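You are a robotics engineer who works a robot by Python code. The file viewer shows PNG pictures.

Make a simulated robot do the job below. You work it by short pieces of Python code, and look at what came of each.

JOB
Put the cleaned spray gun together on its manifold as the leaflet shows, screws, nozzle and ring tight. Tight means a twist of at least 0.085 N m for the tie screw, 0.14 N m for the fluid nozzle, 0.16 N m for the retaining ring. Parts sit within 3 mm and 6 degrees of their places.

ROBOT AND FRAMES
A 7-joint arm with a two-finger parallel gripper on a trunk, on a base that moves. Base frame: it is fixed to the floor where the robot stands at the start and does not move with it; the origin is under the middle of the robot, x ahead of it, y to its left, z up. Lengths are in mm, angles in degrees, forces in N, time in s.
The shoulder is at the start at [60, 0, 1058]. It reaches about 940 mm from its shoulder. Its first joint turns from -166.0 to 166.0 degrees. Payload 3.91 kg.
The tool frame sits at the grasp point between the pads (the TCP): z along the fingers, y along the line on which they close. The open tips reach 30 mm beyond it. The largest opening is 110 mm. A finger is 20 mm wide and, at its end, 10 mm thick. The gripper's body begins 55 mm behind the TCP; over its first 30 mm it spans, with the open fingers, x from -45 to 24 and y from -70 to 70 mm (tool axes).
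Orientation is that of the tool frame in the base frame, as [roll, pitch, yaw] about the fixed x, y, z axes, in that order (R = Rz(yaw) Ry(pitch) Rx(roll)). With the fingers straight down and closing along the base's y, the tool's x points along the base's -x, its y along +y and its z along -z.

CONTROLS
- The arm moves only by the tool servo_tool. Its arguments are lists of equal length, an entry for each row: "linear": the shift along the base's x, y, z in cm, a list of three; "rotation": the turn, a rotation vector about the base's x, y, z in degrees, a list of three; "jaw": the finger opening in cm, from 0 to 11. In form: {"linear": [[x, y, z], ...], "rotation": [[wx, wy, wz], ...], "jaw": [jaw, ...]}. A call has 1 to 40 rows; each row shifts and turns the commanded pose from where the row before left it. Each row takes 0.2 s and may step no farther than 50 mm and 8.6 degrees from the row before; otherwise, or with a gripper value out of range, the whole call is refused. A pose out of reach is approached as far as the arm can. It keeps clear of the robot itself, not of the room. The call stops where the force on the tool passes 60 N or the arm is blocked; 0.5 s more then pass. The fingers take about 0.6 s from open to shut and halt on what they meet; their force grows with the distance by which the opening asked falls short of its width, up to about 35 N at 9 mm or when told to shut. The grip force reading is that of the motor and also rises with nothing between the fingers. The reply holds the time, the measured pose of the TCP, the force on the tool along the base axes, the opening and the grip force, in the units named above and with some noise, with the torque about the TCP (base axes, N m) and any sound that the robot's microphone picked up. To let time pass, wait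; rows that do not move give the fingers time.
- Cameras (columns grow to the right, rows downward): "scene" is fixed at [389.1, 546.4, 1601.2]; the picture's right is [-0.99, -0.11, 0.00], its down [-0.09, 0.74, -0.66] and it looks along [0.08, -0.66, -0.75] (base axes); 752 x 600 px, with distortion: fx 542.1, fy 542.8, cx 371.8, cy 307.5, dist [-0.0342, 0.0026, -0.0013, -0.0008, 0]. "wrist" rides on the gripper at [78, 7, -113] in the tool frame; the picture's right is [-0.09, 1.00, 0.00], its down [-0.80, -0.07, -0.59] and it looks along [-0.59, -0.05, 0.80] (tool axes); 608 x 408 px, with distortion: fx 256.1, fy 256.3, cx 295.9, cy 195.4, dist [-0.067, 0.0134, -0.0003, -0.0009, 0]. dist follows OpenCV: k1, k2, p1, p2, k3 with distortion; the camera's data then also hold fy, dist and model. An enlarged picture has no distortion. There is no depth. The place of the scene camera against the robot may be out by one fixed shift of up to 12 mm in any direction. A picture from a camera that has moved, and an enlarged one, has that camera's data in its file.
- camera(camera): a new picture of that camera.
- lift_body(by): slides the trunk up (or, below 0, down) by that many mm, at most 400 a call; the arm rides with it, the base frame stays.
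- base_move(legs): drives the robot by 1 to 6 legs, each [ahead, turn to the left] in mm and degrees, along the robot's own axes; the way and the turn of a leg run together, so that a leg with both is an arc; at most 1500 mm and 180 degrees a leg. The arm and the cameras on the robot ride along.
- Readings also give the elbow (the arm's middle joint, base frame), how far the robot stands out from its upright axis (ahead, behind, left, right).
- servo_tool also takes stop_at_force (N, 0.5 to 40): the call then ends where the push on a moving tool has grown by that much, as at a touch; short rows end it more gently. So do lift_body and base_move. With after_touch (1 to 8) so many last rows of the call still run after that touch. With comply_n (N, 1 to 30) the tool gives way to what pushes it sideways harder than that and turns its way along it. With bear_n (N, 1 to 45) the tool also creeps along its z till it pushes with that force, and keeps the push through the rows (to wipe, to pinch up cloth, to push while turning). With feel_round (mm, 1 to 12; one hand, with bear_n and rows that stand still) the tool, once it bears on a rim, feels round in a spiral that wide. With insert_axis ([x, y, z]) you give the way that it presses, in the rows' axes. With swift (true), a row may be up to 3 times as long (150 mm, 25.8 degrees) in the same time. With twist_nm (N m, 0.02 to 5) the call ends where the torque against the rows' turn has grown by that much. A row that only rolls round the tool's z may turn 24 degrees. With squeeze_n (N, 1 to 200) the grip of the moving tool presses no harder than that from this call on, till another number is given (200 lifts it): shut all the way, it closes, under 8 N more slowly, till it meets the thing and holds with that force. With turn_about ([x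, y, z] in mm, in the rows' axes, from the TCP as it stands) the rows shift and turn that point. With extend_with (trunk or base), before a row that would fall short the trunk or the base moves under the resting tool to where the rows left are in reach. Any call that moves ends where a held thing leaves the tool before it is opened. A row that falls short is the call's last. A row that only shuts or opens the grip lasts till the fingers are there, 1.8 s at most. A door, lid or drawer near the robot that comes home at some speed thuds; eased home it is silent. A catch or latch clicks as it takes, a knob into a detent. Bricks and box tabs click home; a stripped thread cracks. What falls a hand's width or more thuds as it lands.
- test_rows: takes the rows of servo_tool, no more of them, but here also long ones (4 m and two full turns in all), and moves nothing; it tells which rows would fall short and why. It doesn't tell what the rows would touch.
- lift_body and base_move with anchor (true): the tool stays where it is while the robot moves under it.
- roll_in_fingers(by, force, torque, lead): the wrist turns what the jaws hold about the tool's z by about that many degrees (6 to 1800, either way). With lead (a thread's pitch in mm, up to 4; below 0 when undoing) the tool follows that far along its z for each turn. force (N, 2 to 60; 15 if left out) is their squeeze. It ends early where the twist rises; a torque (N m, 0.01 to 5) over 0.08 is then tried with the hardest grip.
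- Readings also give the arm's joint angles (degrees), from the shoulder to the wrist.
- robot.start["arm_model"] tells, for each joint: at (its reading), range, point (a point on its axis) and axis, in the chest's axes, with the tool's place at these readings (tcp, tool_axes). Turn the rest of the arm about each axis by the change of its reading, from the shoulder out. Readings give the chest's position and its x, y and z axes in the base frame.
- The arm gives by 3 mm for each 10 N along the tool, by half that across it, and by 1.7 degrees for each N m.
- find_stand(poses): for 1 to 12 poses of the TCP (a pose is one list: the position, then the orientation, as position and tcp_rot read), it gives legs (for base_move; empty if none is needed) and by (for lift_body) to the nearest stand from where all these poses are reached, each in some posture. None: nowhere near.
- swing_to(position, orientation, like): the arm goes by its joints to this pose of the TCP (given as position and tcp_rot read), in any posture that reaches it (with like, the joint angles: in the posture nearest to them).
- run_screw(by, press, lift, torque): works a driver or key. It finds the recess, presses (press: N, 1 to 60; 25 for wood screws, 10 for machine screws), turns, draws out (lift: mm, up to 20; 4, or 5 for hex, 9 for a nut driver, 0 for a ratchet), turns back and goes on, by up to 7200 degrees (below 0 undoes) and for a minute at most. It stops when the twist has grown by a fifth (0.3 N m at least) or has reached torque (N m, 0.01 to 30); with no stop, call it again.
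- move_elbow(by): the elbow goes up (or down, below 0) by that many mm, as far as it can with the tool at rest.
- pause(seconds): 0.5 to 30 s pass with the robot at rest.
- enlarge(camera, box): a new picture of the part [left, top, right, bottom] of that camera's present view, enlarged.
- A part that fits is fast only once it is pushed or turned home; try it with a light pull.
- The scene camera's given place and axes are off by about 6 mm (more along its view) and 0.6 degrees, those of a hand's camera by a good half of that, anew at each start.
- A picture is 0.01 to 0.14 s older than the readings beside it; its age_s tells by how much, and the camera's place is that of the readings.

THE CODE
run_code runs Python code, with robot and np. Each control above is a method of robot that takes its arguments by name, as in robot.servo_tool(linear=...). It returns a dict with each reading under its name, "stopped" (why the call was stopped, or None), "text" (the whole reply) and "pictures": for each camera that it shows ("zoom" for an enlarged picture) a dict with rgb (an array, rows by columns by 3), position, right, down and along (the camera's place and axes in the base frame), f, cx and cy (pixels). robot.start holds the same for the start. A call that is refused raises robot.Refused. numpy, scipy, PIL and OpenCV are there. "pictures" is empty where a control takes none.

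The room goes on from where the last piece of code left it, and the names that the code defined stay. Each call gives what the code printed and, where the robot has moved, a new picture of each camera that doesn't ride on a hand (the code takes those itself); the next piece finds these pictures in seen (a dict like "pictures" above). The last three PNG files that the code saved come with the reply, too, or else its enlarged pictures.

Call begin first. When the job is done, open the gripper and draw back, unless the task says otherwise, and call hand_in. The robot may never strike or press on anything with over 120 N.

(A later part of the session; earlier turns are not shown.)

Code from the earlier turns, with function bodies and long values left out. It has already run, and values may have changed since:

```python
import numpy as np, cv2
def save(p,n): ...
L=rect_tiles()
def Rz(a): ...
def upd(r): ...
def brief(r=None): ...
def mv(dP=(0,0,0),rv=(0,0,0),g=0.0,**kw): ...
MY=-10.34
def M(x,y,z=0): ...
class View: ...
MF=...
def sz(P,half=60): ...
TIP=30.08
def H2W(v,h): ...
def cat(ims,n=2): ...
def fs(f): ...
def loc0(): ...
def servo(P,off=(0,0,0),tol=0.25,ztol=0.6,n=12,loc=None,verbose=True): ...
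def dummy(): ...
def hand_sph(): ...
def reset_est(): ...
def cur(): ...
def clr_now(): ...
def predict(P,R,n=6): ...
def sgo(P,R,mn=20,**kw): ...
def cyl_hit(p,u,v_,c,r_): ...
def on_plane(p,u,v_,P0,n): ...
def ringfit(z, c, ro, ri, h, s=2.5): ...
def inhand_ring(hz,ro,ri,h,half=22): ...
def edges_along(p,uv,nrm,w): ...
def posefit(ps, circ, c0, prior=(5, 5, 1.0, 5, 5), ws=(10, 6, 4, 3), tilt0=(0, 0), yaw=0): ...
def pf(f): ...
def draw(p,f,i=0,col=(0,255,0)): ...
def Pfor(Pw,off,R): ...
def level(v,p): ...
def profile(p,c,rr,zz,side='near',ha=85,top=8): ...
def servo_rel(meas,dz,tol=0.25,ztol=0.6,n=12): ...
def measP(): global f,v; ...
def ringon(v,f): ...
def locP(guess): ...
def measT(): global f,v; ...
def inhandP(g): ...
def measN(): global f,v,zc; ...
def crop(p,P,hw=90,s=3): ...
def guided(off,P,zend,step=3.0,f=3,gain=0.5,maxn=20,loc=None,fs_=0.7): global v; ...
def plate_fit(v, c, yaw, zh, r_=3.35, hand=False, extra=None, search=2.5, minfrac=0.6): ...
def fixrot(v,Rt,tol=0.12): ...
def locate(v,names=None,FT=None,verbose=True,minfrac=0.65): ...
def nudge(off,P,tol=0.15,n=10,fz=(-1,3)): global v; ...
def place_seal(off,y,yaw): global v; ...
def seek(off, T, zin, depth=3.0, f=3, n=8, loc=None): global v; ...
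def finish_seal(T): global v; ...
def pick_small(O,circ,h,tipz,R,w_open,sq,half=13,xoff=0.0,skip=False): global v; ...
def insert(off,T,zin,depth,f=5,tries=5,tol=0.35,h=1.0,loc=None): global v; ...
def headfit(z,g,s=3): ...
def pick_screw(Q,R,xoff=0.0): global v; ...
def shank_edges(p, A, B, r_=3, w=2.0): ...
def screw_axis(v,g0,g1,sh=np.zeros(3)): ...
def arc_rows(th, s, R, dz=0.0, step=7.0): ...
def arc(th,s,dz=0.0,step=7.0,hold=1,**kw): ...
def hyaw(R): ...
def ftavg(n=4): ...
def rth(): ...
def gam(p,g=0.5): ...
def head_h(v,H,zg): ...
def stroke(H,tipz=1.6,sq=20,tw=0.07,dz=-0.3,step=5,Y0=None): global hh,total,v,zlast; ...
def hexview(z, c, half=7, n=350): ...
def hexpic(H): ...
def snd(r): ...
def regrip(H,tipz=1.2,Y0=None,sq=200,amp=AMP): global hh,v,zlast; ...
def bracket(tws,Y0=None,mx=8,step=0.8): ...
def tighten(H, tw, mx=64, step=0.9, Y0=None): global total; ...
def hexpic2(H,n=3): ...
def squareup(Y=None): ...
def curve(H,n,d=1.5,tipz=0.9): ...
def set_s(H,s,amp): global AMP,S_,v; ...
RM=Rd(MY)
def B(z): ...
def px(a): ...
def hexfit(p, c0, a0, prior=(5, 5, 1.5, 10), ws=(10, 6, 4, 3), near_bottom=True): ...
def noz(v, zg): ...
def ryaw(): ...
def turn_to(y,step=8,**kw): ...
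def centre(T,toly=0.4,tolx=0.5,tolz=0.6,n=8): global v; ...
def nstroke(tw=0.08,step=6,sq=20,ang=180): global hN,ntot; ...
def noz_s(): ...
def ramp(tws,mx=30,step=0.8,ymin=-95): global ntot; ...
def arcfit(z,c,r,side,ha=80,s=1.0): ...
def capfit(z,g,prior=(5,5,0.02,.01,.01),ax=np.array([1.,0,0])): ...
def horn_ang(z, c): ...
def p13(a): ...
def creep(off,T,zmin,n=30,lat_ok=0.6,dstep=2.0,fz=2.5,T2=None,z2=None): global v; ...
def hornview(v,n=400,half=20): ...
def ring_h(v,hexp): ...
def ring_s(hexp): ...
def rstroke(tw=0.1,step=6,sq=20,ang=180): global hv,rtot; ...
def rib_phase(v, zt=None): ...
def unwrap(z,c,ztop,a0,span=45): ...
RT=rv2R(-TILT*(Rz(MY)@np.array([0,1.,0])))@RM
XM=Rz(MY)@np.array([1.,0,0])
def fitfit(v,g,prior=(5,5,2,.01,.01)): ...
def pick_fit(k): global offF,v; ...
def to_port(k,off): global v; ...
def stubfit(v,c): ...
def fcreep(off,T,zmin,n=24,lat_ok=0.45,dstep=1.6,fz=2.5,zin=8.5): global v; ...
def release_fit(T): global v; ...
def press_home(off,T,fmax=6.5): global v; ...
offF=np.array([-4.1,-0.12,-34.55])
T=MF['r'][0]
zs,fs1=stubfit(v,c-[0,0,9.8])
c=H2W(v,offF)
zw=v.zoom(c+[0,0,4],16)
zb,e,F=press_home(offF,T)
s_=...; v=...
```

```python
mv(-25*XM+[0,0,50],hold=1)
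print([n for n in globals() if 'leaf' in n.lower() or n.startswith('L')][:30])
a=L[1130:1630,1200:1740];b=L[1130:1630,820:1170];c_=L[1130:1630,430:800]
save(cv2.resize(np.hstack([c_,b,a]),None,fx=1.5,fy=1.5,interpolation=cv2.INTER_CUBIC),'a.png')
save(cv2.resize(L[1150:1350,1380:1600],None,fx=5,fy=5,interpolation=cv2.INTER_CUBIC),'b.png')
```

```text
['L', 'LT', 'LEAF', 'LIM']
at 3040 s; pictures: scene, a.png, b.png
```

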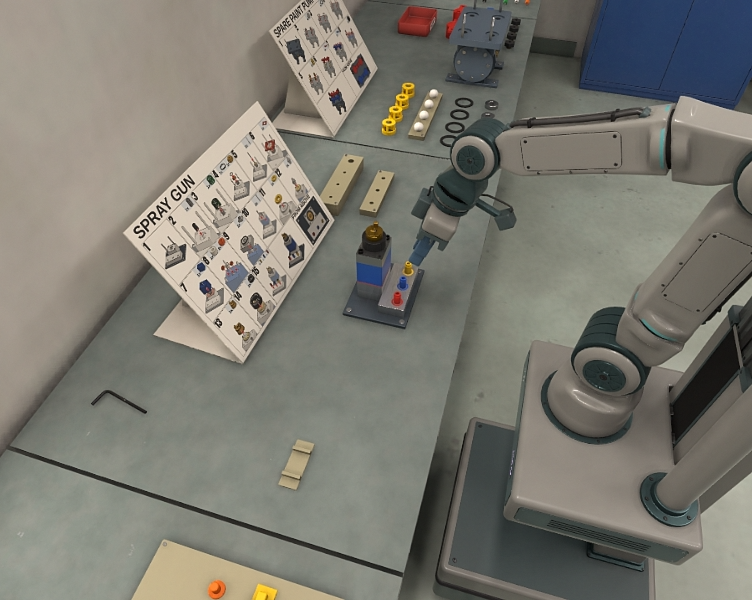

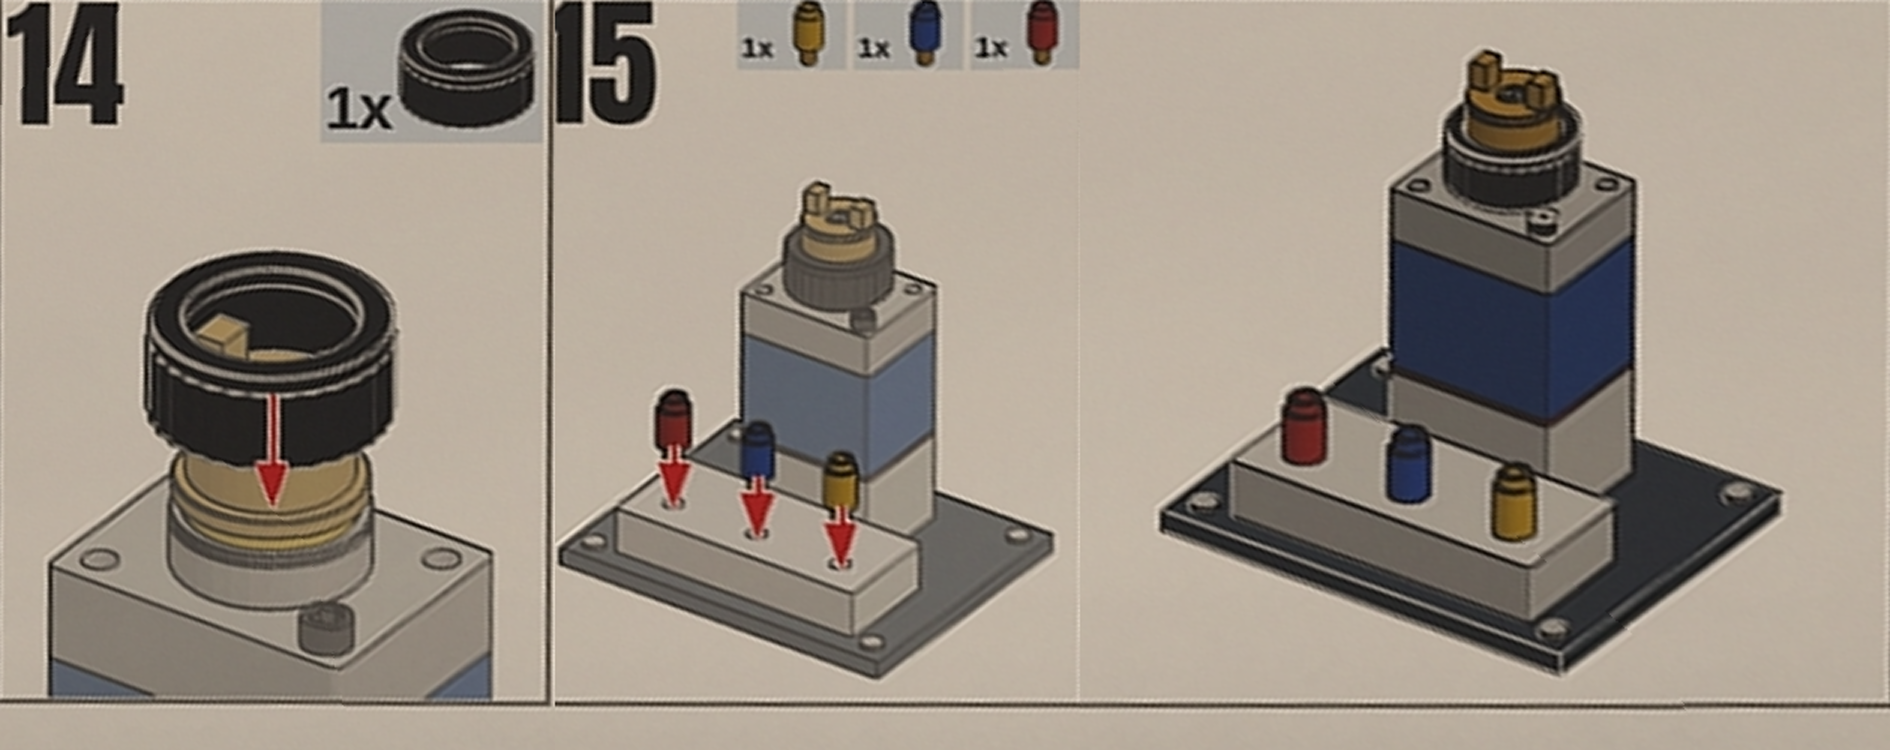

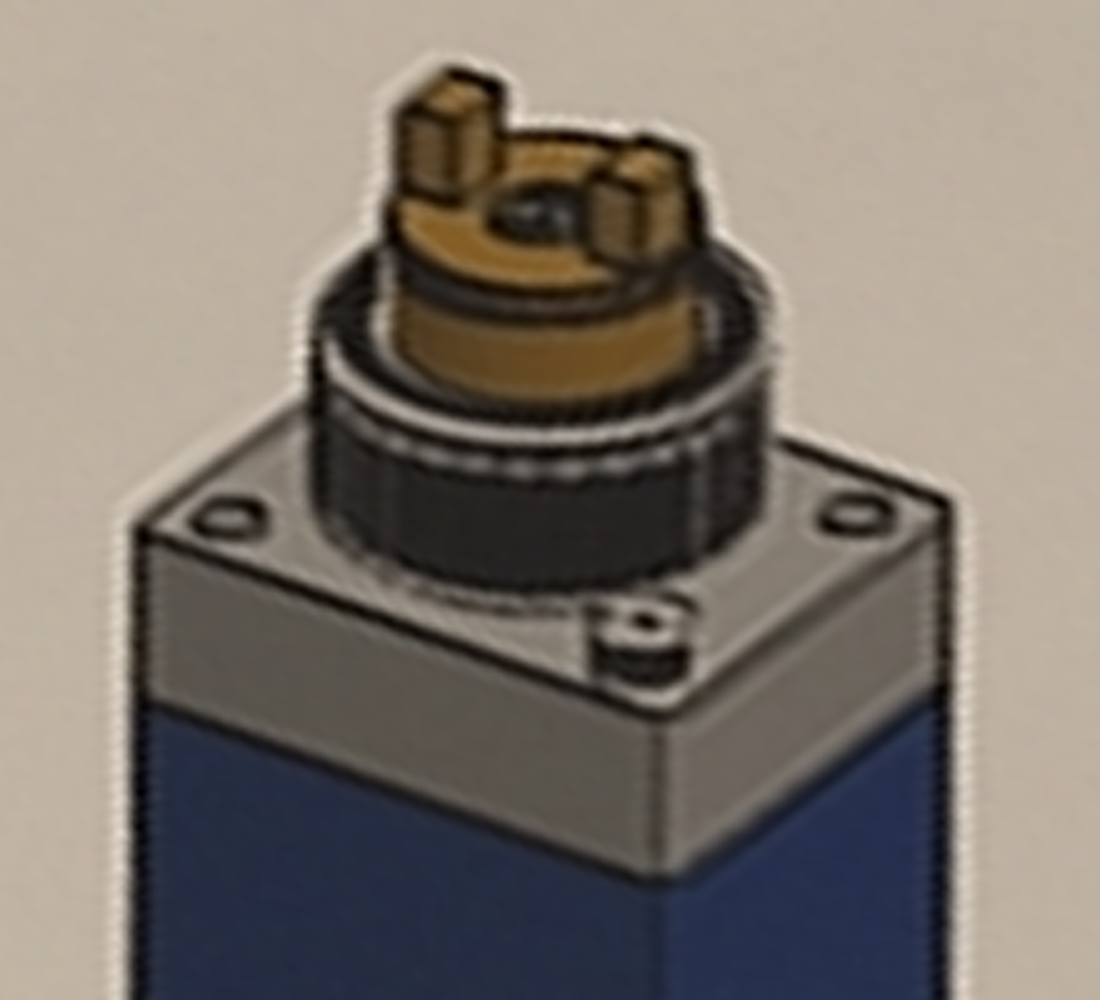

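```python
sgo(M(-70,0,215),RM,jaw=80,squeeze_n=200)
sgo(M(-10,0,215),RM)
v=locate(View());zt=v.zoom(M(-25,0,40),75);hv=hornview(v)
sgo(M(-110,-10,260),RM)
r=upd(robot.base_move(legs=[[-80,0]]));reset_est();upd(robot.pause(seconds=5));brief()
sc=robot.camera(camera='scene')['pictures']['scene']['rgb'];s0=robot.start['pictures']['scene']['rgb']
save(cat([s0,sc]),'b.png');save(cat([zt,hv,sz(M(-25,0,35),85)]),'a.png')
```

```text
[406.3, -179.1, 1063.6] [19.2, -1.4, 3.3, 98.4, 0.5, 83.0, -15.9] {'hand_leaf': 308, 'hand_wall': 503, 'arm_leaf': 374, 'arm_wall': 501, 'fing_leaf': 302, 'fing_wall': 545, 'hand_tab': 318} [  89.  -24. 1274.] 
[465.7, -189.0, 1061.9] [17.4, 7.5, 4.4, 88.3, -0.7, 84.0, -12.9] {'hand_leaf': 255, 'hand_wall': 443, 'arm_leaf': 321, 'arm_wall': 440, 'fing_leaf': 249, 'fing_wall': 485, 'hand_tab': 317} [ 142.  -50. 1265.] 
loc ['y', 'b', 'r', 'ra', 'rb', 'rc', 'rd', 'g1', 'g2'] corr [ 0.26 -0.69 -0.47 -0.01 -0.05  0.07] cost 1.7 M [ -9.67  -1.21 212.77] tilt [-0.1  -0.11  0.06]
[366.8, -178.7, 1108.3] [20.1, -6.6, 1.2, 96.5, 0.1, 89.9, -18.8] {'hand_leaf': 363, 'hand_wall': 542, 'arm_leaf': 430, 'arm_wall': 541, 'fing_leaf': 358, 'fing_wall': 584, 'hand_tab': 364} [  59.   -8. 1275.] 
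t=3050.1 P=[288.0, -165.4, 1108.9] rot=[-179.9, 0.1, 169.5] F=[0.11, -0.03, 0.0] T=[0.03, -0.01, 0.02] w=80.1 g=0.0 J=[20.0, -6.5, 1.3, 96.4, 0.1, 89.9, -18.7]
at 3050 s; pictures: scene, b.png, a.png
```

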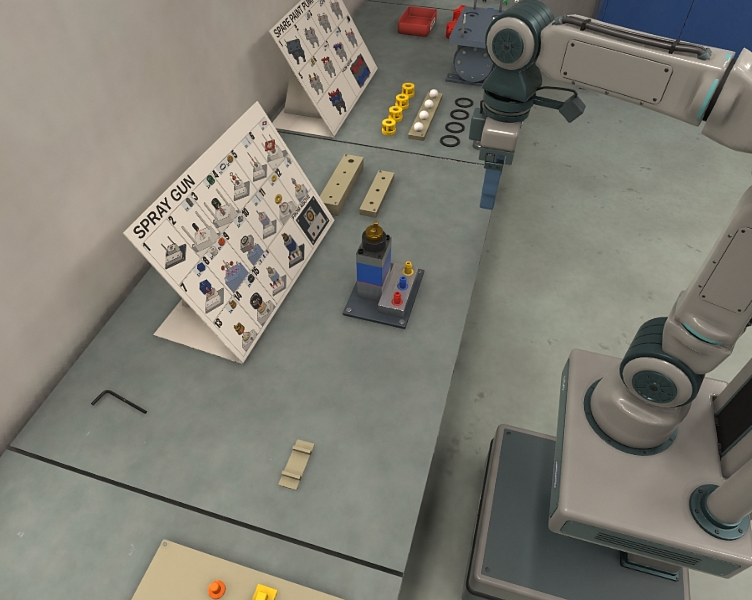

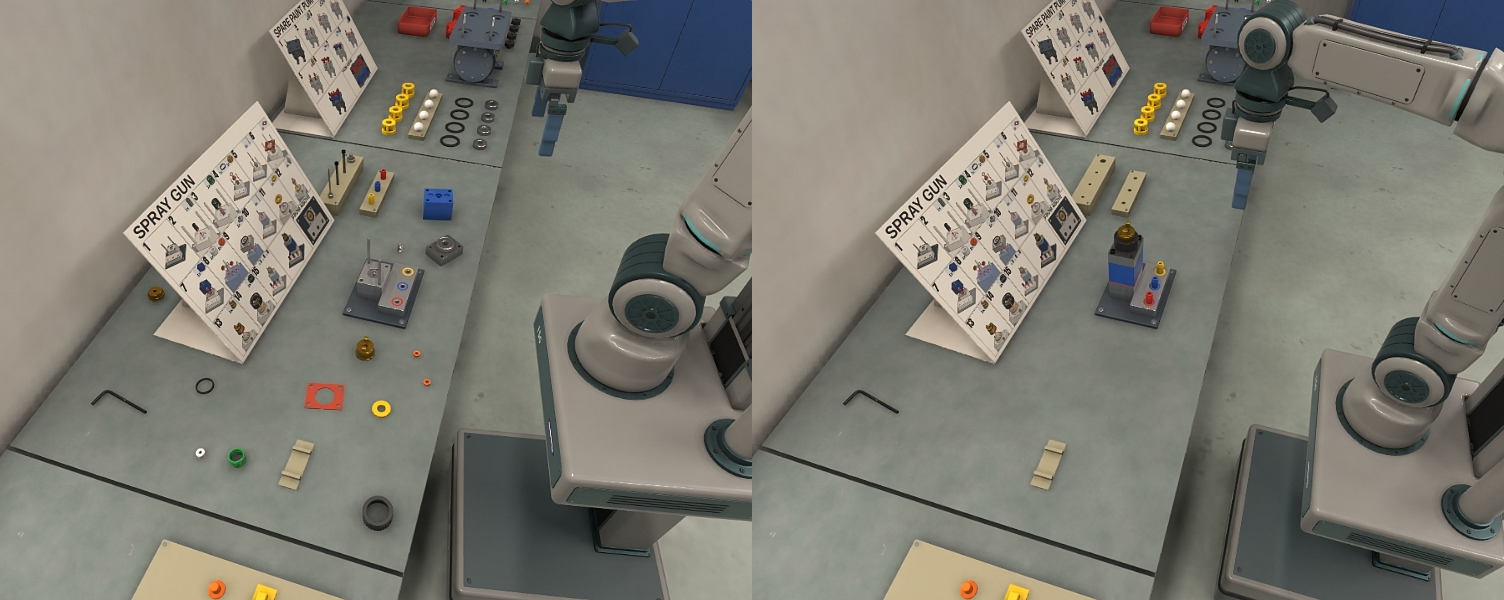

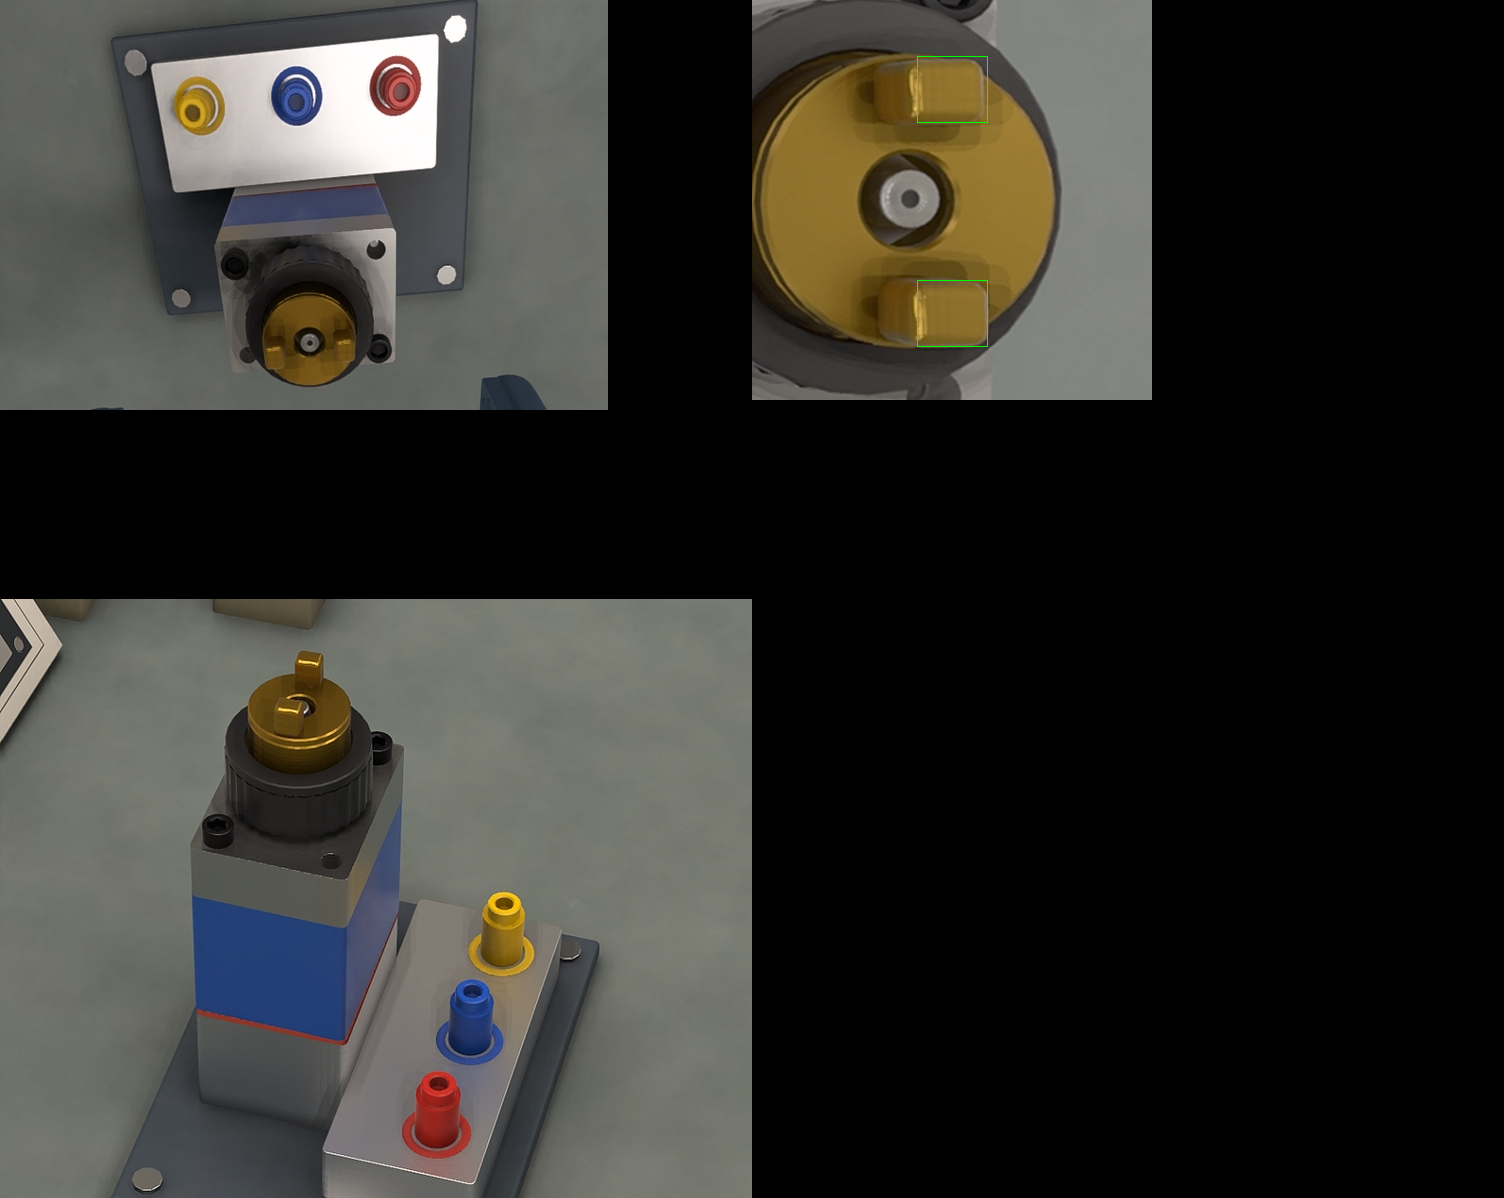

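```python
from PIL import Image
r = robot.camera(camera="scene")
print(r["text"][:800])
Image.fromarray(r["pictures"]["scene"]["rgb"].astype("uint8")).resize((1128,900)).save("last_scene.png")
r = robot.camera(camera="wrist")
Image.fromarray(r["pictures"]["wrist"]["rgb"].astype("uint8")).resize((1216,816)).save("last_wrist.png")
```

```text
taken
at 3050 s; pictures: last_scene.png, last_wrist.png
```

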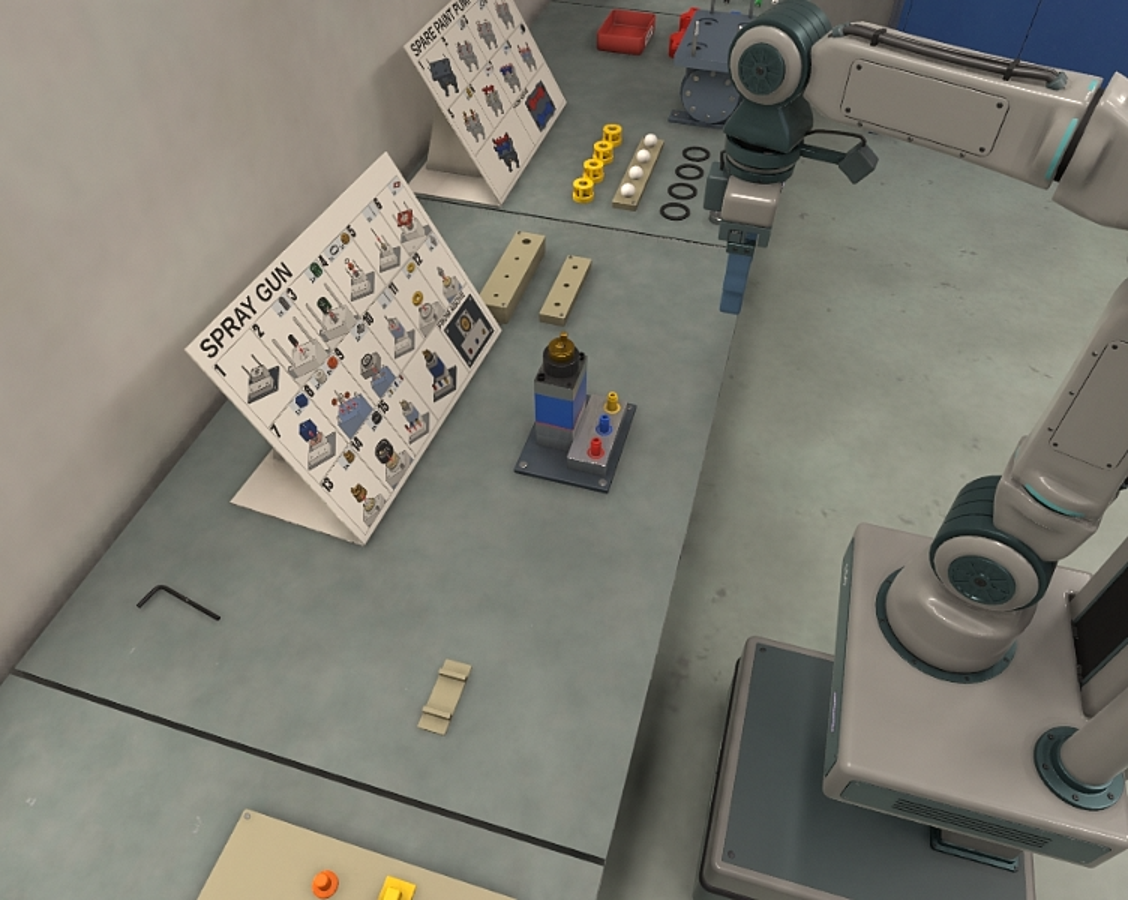

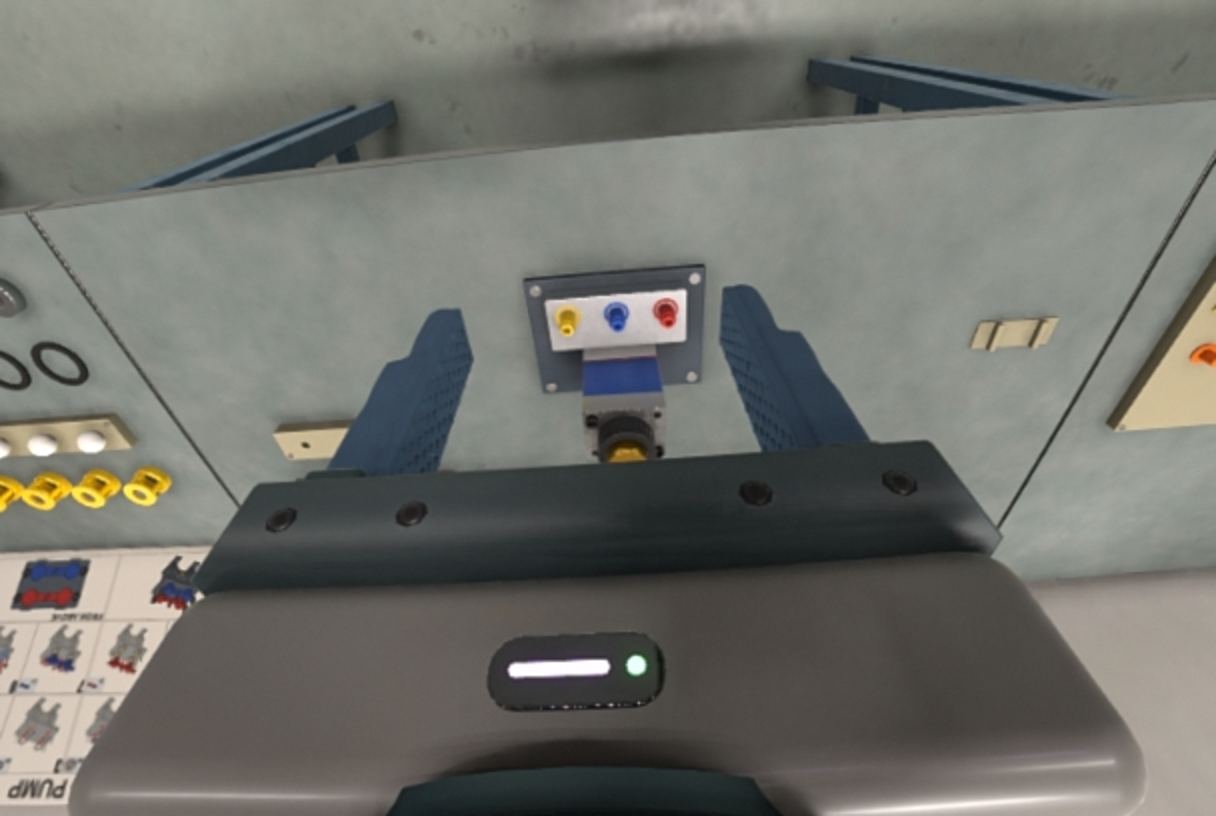

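Request:
hand_in()

```text
Handed in.
```

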